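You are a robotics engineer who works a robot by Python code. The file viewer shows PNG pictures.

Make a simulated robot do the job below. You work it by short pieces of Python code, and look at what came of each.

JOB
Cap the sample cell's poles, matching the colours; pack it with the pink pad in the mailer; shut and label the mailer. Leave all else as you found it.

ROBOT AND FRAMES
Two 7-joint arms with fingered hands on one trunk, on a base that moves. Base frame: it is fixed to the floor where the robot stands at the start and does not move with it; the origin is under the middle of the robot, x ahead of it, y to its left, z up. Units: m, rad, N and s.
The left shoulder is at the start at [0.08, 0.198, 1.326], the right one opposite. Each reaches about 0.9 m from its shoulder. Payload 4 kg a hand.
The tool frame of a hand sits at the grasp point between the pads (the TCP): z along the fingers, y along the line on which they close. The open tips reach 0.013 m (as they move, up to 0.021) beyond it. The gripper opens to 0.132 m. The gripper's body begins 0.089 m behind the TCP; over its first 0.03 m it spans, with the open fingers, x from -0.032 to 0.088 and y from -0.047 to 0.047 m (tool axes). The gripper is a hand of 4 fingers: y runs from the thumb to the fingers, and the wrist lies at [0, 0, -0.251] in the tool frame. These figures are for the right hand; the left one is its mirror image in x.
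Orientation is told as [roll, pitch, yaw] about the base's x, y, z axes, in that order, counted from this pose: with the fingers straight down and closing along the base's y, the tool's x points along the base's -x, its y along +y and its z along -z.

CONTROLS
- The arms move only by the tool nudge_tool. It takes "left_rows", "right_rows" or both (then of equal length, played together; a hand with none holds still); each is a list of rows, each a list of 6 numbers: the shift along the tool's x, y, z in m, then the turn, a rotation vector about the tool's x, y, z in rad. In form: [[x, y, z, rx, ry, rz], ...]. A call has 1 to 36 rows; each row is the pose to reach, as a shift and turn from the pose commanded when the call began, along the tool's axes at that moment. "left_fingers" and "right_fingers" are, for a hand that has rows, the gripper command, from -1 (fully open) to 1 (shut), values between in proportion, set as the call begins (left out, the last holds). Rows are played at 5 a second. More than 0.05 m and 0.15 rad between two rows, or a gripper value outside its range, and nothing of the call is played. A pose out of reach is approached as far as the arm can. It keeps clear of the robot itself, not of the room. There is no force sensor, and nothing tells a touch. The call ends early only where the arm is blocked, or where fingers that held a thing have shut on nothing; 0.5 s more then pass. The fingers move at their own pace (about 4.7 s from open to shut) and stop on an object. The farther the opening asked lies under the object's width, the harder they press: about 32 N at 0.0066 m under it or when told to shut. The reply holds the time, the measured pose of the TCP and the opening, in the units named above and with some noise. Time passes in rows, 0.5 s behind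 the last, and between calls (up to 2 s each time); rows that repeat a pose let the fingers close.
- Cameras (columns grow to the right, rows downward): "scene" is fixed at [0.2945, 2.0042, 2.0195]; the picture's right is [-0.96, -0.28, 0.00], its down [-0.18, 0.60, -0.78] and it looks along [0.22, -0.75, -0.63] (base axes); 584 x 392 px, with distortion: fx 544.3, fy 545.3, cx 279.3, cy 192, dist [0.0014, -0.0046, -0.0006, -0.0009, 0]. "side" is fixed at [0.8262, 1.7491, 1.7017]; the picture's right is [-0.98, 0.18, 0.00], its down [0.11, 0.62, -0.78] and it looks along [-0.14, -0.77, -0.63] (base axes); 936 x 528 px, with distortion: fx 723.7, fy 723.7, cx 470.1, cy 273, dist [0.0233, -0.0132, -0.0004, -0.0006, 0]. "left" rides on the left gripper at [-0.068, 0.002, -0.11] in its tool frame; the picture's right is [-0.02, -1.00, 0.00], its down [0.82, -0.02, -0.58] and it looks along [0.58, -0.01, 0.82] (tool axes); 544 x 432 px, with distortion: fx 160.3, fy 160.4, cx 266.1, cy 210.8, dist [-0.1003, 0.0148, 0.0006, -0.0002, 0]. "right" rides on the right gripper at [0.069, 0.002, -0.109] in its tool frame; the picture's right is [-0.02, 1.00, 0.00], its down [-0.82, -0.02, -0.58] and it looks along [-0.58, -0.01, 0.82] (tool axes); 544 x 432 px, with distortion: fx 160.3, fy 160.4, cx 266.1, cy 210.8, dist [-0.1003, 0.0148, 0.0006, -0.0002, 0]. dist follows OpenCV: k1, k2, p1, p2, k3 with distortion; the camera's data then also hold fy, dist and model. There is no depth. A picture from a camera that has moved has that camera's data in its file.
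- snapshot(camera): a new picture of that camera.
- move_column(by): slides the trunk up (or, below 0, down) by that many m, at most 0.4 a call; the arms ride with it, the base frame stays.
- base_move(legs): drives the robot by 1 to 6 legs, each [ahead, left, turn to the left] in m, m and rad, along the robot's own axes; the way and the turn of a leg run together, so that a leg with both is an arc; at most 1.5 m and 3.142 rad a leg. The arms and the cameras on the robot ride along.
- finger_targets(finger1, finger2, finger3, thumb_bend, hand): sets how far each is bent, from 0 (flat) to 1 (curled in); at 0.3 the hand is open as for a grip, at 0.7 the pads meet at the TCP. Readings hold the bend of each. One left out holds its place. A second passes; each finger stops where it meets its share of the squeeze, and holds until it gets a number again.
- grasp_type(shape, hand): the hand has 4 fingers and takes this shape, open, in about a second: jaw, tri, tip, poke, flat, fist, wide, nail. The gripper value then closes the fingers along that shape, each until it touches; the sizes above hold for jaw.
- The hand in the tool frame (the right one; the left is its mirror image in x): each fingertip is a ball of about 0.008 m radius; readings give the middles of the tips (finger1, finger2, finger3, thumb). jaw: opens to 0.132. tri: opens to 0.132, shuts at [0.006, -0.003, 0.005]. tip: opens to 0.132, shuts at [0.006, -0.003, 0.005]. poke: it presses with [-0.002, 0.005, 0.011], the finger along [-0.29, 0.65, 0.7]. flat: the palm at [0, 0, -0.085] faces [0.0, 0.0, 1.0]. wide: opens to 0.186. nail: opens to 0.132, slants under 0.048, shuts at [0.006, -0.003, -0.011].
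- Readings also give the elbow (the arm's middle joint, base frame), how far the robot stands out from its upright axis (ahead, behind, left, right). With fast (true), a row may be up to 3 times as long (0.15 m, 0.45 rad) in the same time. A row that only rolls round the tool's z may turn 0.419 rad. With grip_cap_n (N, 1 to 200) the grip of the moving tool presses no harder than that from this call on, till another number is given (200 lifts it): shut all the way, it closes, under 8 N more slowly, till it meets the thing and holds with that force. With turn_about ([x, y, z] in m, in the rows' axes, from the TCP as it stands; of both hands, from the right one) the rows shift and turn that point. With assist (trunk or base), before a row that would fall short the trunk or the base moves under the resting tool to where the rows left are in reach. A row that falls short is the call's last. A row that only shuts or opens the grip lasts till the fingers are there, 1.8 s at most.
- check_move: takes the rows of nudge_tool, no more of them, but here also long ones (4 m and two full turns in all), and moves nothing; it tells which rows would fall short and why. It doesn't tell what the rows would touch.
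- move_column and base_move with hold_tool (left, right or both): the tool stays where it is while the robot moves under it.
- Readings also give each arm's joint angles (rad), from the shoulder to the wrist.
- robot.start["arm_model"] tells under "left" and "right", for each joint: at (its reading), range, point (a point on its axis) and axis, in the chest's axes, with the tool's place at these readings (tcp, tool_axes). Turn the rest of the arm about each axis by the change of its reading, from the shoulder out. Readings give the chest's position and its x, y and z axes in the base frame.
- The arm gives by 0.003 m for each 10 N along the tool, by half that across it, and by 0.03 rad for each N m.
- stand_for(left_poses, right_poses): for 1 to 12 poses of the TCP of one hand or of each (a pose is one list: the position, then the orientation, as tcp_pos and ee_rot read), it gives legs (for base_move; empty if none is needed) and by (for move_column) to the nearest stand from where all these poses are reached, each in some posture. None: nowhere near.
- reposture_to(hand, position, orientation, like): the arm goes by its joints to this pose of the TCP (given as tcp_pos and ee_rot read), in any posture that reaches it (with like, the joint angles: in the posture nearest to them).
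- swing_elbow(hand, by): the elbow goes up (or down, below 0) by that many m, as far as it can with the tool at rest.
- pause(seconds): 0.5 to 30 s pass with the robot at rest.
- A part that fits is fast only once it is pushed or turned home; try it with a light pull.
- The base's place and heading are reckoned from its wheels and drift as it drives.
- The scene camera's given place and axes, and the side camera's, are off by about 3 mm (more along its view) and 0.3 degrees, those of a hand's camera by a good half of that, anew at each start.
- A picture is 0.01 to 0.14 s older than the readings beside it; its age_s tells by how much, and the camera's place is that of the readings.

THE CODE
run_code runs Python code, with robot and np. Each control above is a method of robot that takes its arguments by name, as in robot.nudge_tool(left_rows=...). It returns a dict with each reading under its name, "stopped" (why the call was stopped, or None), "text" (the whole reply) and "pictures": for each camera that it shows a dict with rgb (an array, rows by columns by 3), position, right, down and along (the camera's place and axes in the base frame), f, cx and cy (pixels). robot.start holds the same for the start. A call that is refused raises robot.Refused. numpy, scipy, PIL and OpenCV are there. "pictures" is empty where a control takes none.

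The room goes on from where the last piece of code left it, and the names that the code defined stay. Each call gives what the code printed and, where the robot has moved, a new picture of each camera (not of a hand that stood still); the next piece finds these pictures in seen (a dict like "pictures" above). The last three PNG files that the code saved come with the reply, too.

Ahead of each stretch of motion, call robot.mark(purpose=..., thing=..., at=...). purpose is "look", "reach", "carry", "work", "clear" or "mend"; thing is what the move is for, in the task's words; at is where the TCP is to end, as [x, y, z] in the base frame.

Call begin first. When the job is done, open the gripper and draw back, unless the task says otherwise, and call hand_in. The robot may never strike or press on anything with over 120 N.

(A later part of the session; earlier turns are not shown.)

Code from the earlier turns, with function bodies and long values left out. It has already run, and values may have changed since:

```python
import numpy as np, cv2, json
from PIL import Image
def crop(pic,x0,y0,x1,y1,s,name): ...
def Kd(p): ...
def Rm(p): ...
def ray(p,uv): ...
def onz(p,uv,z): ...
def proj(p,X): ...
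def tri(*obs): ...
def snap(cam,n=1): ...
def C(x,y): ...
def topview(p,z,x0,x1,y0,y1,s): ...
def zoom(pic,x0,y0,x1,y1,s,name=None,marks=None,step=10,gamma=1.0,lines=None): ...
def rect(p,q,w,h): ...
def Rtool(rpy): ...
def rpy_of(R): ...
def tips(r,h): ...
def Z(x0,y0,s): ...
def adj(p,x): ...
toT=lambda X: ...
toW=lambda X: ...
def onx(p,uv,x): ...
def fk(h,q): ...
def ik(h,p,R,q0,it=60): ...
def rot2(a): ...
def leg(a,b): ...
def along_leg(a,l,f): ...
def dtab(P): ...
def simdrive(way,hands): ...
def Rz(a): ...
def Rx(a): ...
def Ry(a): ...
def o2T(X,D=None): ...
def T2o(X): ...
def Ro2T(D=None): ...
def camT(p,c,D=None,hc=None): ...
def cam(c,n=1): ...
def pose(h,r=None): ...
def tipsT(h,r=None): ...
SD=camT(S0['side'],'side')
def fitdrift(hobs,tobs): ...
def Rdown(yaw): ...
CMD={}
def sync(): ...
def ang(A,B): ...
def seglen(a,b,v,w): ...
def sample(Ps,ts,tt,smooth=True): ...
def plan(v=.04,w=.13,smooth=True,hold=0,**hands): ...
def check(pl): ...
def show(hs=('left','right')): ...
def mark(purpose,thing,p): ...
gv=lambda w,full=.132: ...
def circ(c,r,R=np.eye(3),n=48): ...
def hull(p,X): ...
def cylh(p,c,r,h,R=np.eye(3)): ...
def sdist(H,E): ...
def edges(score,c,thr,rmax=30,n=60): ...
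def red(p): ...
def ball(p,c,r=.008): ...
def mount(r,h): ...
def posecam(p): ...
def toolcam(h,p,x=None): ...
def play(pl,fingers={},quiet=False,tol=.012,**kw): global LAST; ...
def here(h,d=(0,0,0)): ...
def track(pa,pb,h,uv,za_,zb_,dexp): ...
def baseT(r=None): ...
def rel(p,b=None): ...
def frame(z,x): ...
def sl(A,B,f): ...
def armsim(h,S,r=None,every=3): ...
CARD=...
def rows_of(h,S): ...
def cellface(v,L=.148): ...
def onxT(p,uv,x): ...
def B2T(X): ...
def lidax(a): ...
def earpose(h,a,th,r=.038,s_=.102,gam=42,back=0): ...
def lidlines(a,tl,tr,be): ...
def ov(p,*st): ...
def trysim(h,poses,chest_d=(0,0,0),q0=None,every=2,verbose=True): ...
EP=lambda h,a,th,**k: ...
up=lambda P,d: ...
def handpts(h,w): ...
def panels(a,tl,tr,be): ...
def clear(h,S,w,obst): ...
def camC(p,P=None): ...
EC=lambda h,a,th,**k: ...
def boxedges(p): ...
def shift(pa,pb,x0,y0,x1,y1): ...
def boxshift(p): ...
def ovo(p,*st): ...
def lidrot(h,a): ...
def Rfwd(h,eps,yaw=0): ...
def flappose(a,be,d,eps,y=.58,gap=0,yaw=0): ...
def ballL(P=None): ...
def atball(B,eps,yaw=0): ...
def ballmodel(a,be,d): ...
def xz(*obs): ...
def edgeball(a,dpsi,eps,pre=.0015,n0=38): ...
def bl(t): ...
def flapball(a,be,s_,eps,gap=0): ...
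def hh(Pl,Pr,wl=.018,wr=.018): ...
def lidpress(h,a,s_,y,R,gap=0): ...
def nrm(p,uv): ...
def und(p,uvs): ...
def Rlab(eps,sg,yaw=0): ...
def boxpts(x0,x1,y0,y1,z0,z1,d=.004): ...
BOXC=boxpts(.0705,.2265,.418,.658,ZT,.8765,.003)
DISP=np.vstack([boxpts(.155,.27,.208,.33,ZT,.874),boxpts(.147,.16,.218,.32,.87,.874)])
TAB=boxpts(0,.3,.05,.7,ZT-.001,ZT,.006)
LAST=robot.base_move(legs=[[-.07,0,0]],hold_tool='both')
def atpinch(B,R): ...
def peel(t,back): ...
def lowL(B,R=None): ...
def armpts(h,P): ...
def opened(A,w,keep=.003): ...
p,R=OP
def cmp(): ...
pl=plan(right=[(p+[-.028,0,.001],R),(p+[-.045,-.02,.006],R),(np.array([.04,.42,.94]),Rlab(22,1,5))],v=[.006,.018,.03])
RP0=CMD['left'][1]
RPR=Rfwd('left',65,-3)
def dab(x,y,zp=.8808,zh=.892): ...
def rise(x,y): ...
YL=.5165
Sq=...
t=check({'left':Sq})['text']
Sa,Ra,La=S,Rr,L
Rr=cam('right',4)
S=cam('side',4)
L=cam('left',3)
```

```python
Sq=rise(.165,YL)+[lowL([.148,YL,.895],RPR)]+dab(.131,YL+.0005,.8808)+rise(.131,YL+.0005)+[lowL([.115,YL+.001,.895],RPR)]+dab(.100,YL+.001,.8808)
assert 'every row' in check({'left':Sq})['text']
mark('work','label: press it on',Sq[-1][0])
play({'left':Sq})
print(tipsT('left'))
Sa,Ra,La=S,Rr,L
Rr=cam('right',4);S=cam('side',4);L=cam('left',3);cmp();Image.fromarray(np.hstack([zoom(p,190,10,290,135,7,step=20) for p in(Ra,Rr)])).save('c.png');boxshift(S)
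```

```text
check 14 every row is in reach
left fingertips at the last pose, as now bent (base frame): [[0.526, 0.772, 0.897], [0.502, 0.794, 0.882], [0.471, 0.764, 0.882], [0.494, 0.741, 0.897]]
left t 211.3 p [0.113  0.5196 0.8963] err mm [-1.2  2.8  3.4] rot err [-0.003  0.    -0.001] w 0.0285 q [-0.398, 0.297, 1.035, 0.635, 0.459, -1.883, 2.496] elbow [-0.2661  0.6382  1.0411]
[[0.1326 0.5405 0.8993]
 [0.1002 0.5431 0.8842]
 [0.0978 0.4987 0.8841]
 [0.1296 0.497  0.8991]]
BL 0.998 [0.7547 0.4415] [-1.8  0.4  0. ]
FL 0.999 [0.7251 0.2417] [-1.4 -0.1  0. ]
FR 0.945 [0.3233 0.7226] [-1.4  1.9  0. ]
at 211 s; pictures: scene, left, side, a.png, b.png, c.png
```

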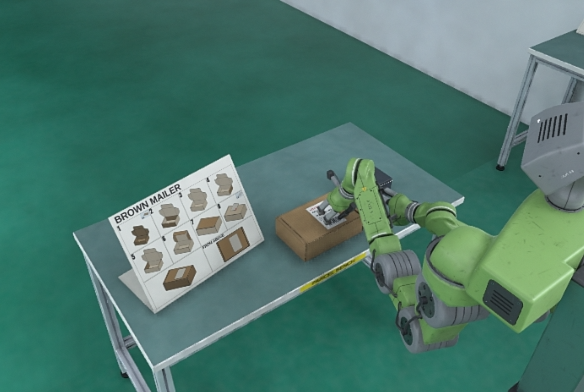

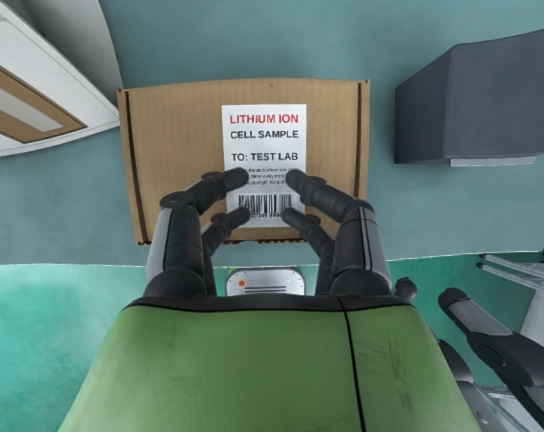

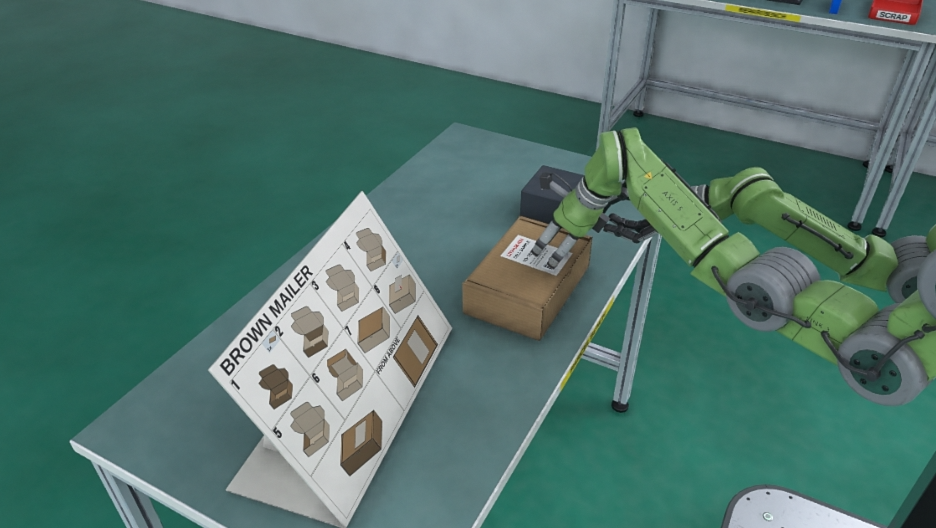

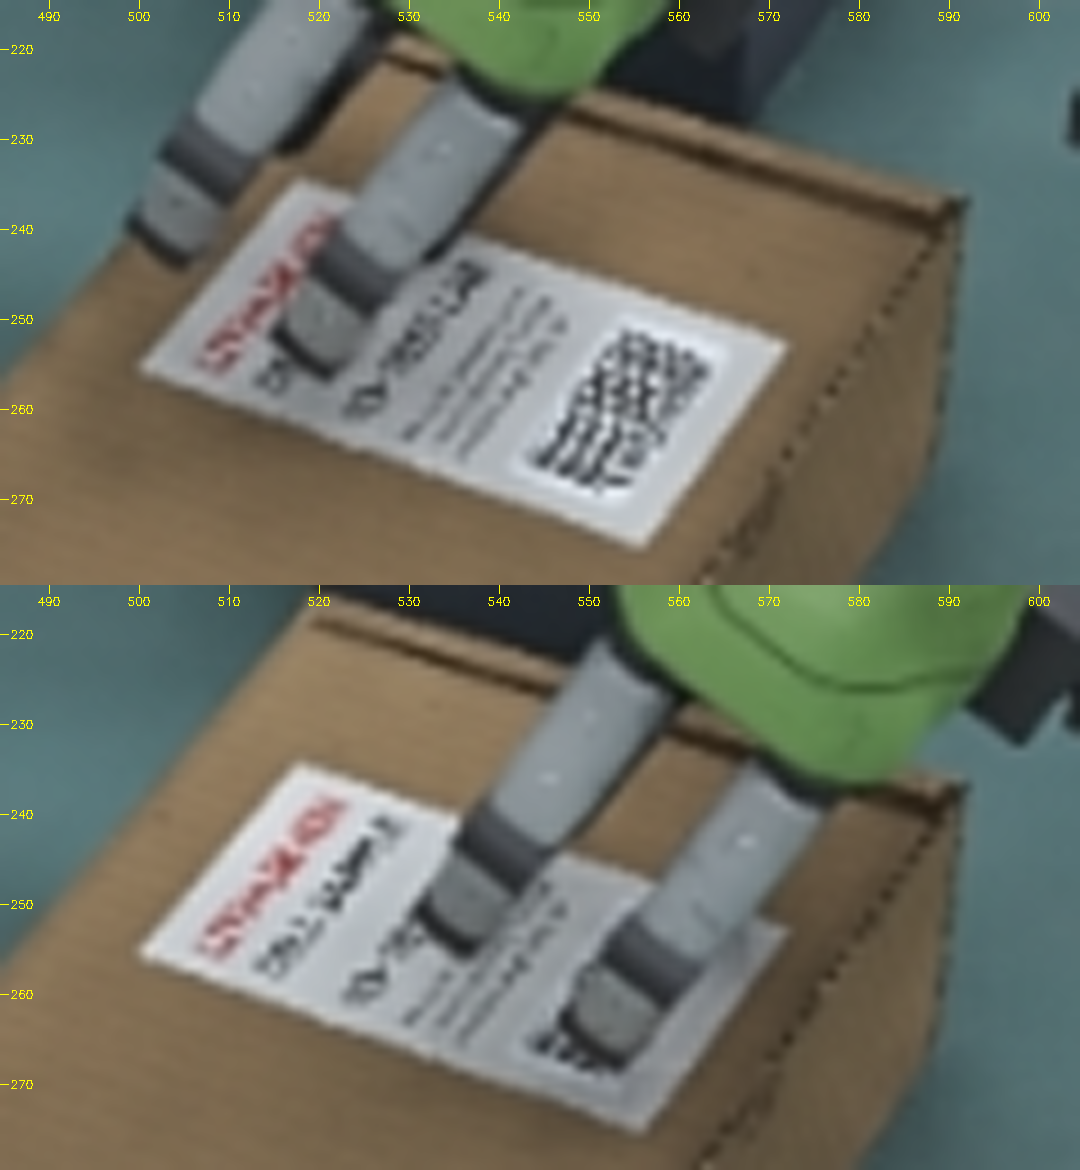

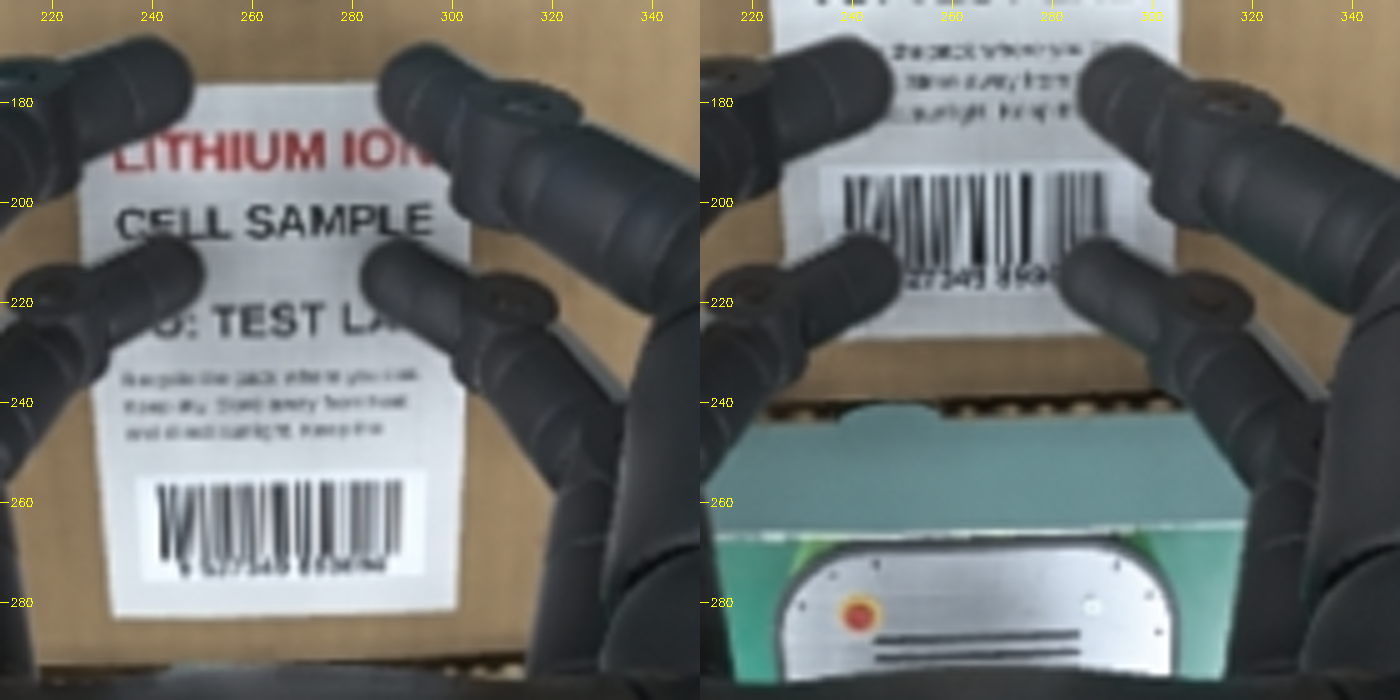

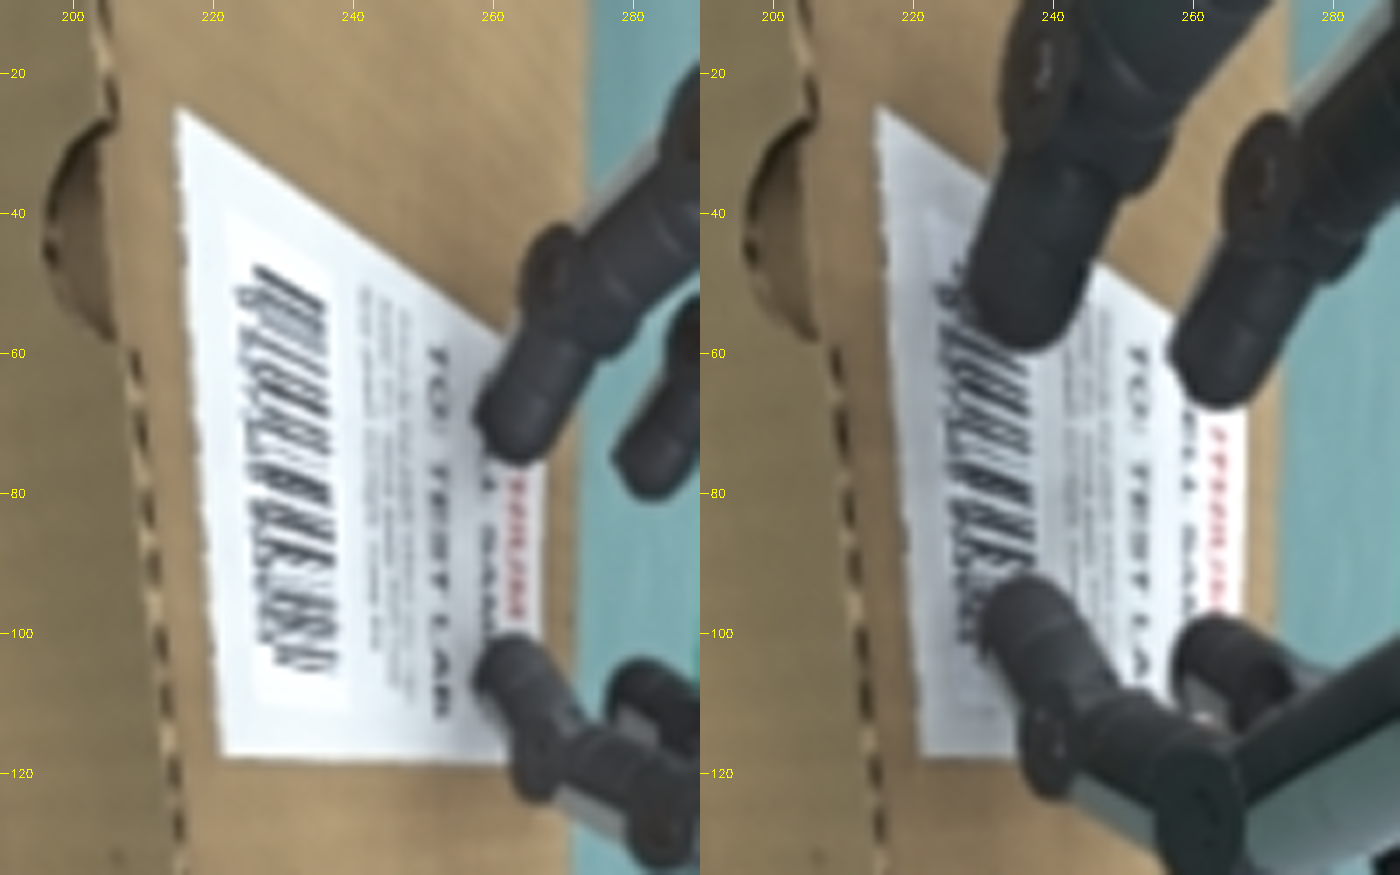

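```python
pL,RL=CMD['left'];pR,RR=CMD['right']
pl=plan(left=[(pL+[0,.002,.03],RL),(np.array([.03,.70,1.04]),Rfwd('left',55,-8))],right=[(pR+[0,-.008,.012],RR),(np.array([.02,.31,1.04]),Rlab(40,1,5))],v=[.012,.022],w=.1)
print(len(pl['left']),clear('left',pl['left'],np.linspace(.028,.13,len(pl['left'])),np.vstack([BOXC,CARD])),clear('right',pl['right'],np.linspace(.023,.13,len(pl['left'])),np.vstack([BOXC,DISP,TAB])))
print(clear('left',pl['left'][-1:],.186,np.vstack([BOXC,CARD])),clear('right',pl['right'][-1:],.186,np.vstack([BOXC,DISP,TAB])))
trysim('right',pl['right'],every=4);trysim('left',pl['left'],every=4)
assert 'every row' in check(pl)['text']
mark('clear','mailer',pl['left'][-1][0])
play(pl,fingers={'left':-1,'right':-1})
S_end=S=cam('side',6);L=cam('left',4);C_=cam('scene',6);Rr=cam('right',4)
zoom(S,455,200,610,345,7,'a.png');zoom(L,250,40,480,220,5,'b.png',step=20);boxshift(S)
Image.fromarray(np.vstack([SD['rgb'][100:528,50:750],S['rgb'][100:528,50:750]]).astype(np.uint8)).save('c.png')
```

```text
14 [  8  19  30  40  51  61  71  82  92 102 114 127 140 154] [ 51  52  55  58  62  67  74  82  92 103 115 129 145 161]
[155] [157]
right 0 [-0.24 -0.62  1.01  1.67  0.1  -1.04  0.44] 0.0 [-0.47  0.33  0.93]
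right 4 [-0.18 -0.61  1.1   1.67  0.24 -1.22  0.42] 0.0 [-0.46  0.33  0.94]
right 8 [-0.07 -0.6   1.26  1.62  0.46 -1.51  0.42] 0.0 [-0.43  0.33  0.96]
right 12 [ 0.08 -0.55  1.45  1.5   0.7  -1.82  0.46] 0.0 [-0.41  0.33  0.99]
right 13 [ 0.12 -0.53  1.51  1.45  0.77 -1.9   0.47] 0.0 [-0.4   0.32  1.  ]
left 0 [-0.4   0.32  1.04  0.62  0.47 -1.9   2.5 ] 0.0001 [-0.26  0.64  1.04]
left 4 [-0.38  0.28  1.14  0.66  0.52 -1.99  2.5 ] 0.0 [-0.27  0.64  1.05]
left 8 [-0.29  0.07  1.35  0.81  0.62 -2.11  2.45] 0.0 [-0.29  0.67  1.05]
left 12 [-0.09 -0.2   1.57  1.02  0.83 -2.24  2.35] 0.0 [-0.33  0.71  1.04]
left 13 [-0.01 -0.27  1.62  1.07  0.9  -2.28  2.31] 0.0 [-0.34  0.72  1.04]
check 14 every row is in reach
left fingertips at the last pose, as now bent (base frame): [[0.584, 0.963, 1.047], [0.565, 0.985, 1.026], [0.532, 0.957, 1.027], [0.551, 0.934, 1.047]]
right fingertips at the last pose, as now bent (base frame): [[0.312, 0.682, 1.053], [0.291, 0.653, 1.053], [0.271, 0.668, 1.023], [0.293, 0.697, 1.023]]
left t 214.6 p [0.0288 0.7006 1.0415] err mm [-1.2  0.6  1.5] rot err [-0.005 -0.006 -0.   ] w 0.186 q [-0.009, -0.288, 1.635, 1.073, 0.904, -2.272, 2.309] elbow [-0.3465  0.7267  1.038 ]
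right t 214.6 p [0.0186 0.3098 1.0419] err mm [-1.4 -0.2  1.9] rot err [ 0.002 -0.002  0.005] w 0.1853 q [0.129, -0.555, 1.531, 1.445, 0.778, -1.892, 0.463] elbow [-0.4028  0.3255  0.9954]
BL 0.998 [0.7603 0.4791] [-1.9  0.5  0. ]
FL 0.999 [0.6963 0.2753] [-1.4  0.   0. ]
FR 0.519 [-1.3785  1.7158] [0.3 6.5 0. ]
at 215 s; pictures: scene, right, left, side, a.png, b.png, c.png
```

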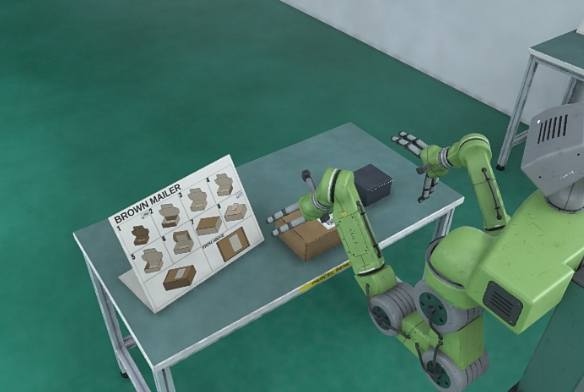

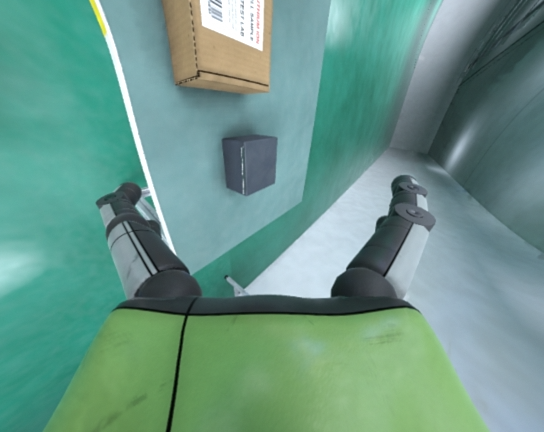

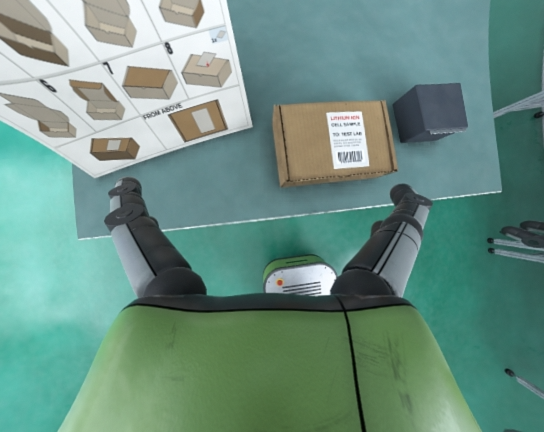

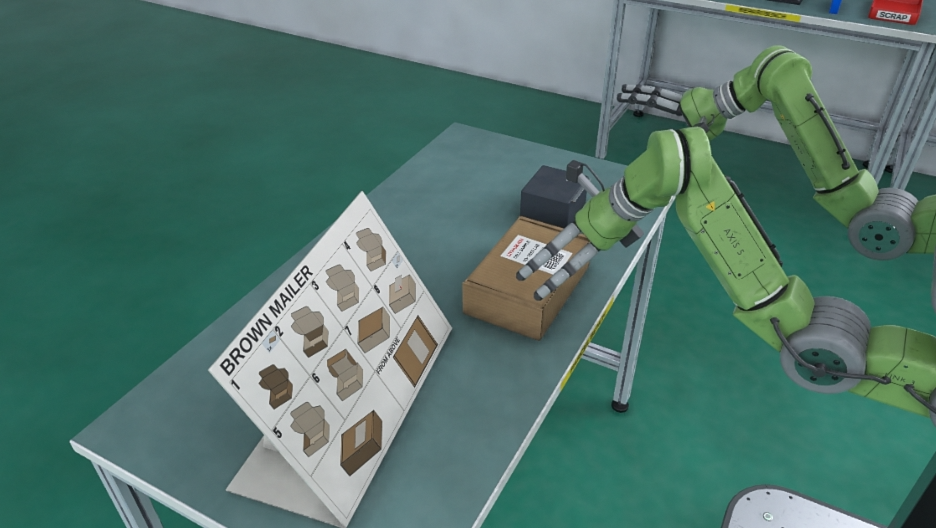

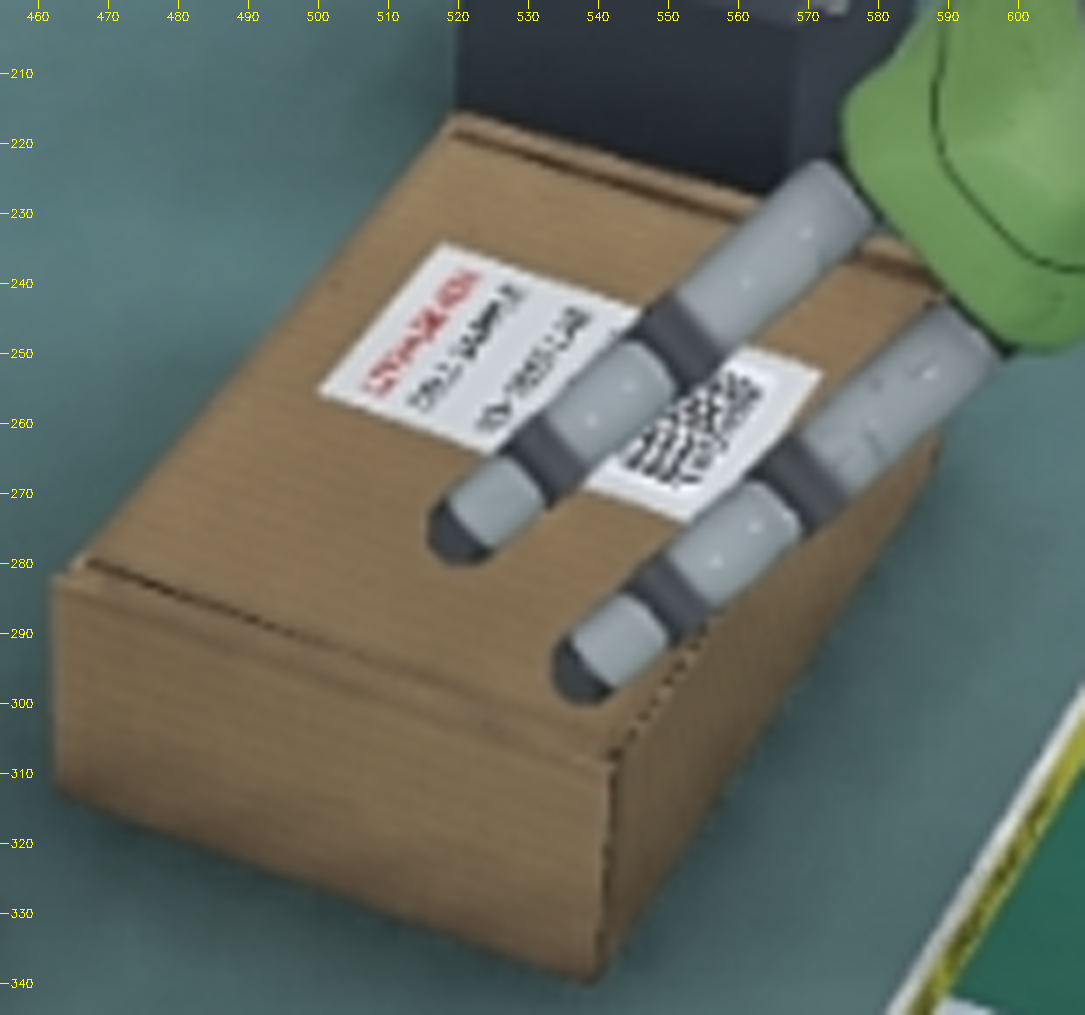

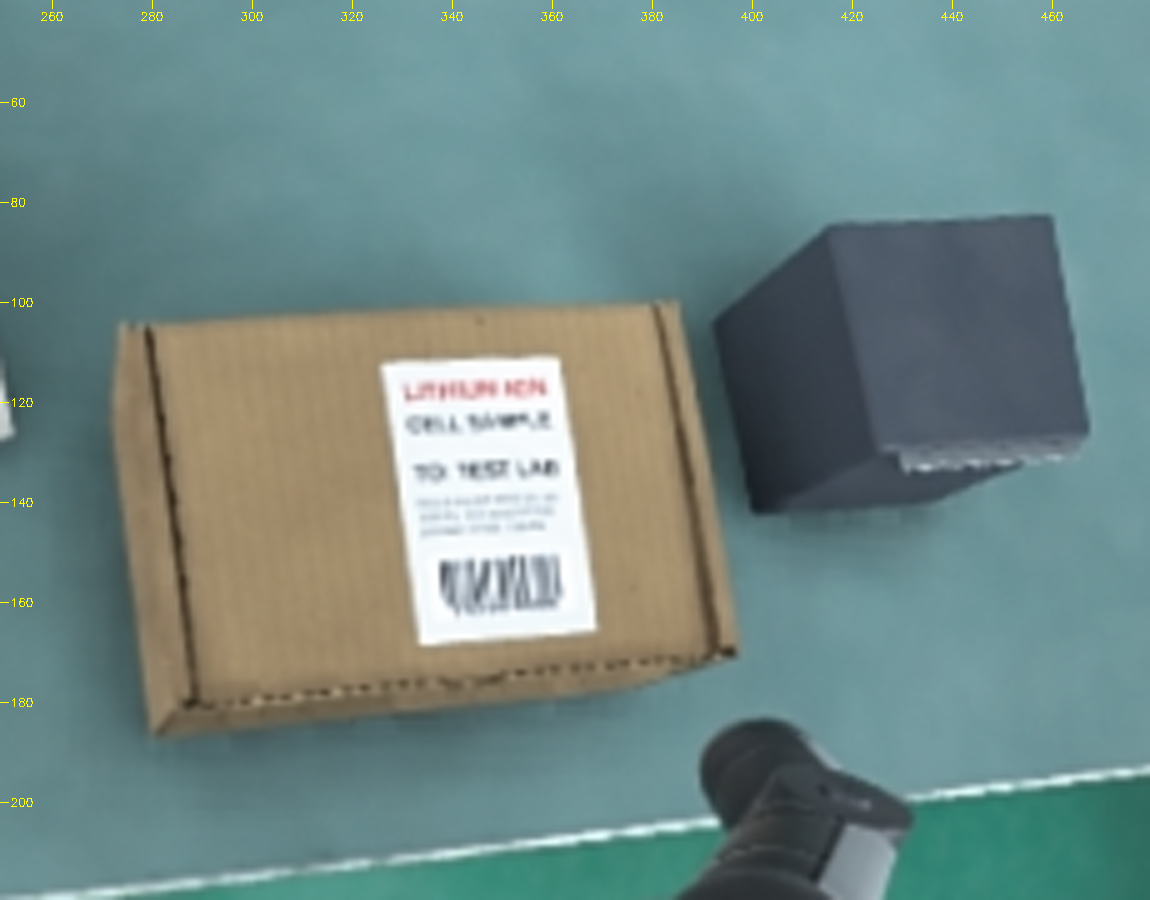

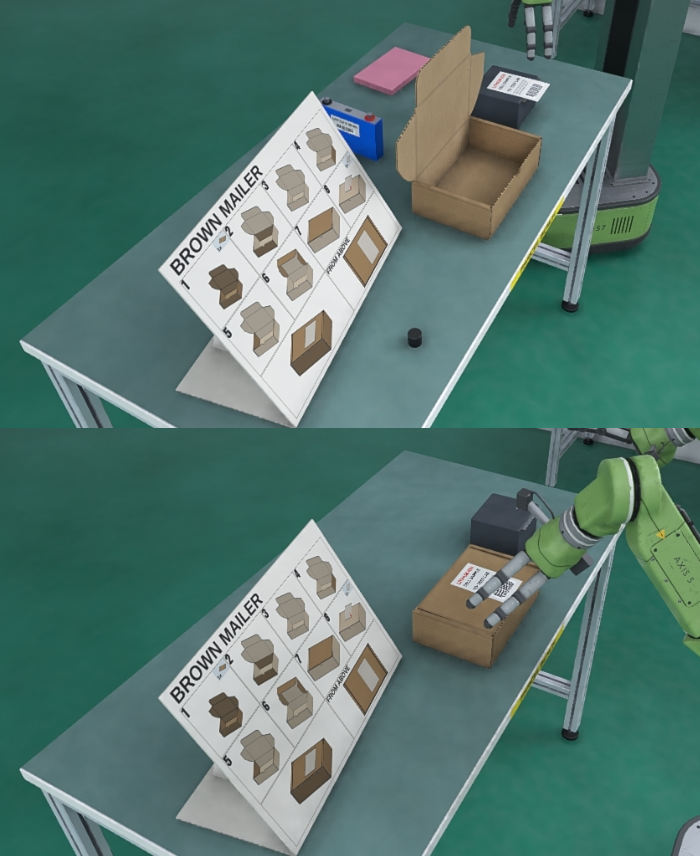

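```python
z=Z(250,40,5)
bx=np.array([onz(L,z(*uv),.876) for uv in((120,321),(679,300),(739,658),(178,709))])
lb=np.array([onz(L,z(*uv),.876) for uv in((380,363),(559,356),(598,629),(420,646))])
print(bx,lb,'offset mm',(lb.mean(0)-bx.mean(0))*1e3)
ang=lambda q:np.degrees(np.arctan2(*((q[0]+q[1]-q[2]-q[3])[[1,0]])))
print('turn deg',ang(lb)-ang(bx))
```

```text
[[0.2259 0.6592 0.876 ]
 [0.2236 0.4212 0.876 ]
 [0.0694 0.4238 0.876 ]
 [0.0716 0.6569 0.876 ]] [[0.2001 0.559  0.876 ]
 [0.1997 0.4822 0.876 ]
 [0.086  0.486  0.876 ]
 [0.0857 0.561  0.876 ]] offset mm [ -4.7514 -18.2385   0.    ]
turn deg -1.3815911506794742
at 215 s; pictures: none, as the robot has not moved
```

Request:
hand_in()

```text
Handed in.
```

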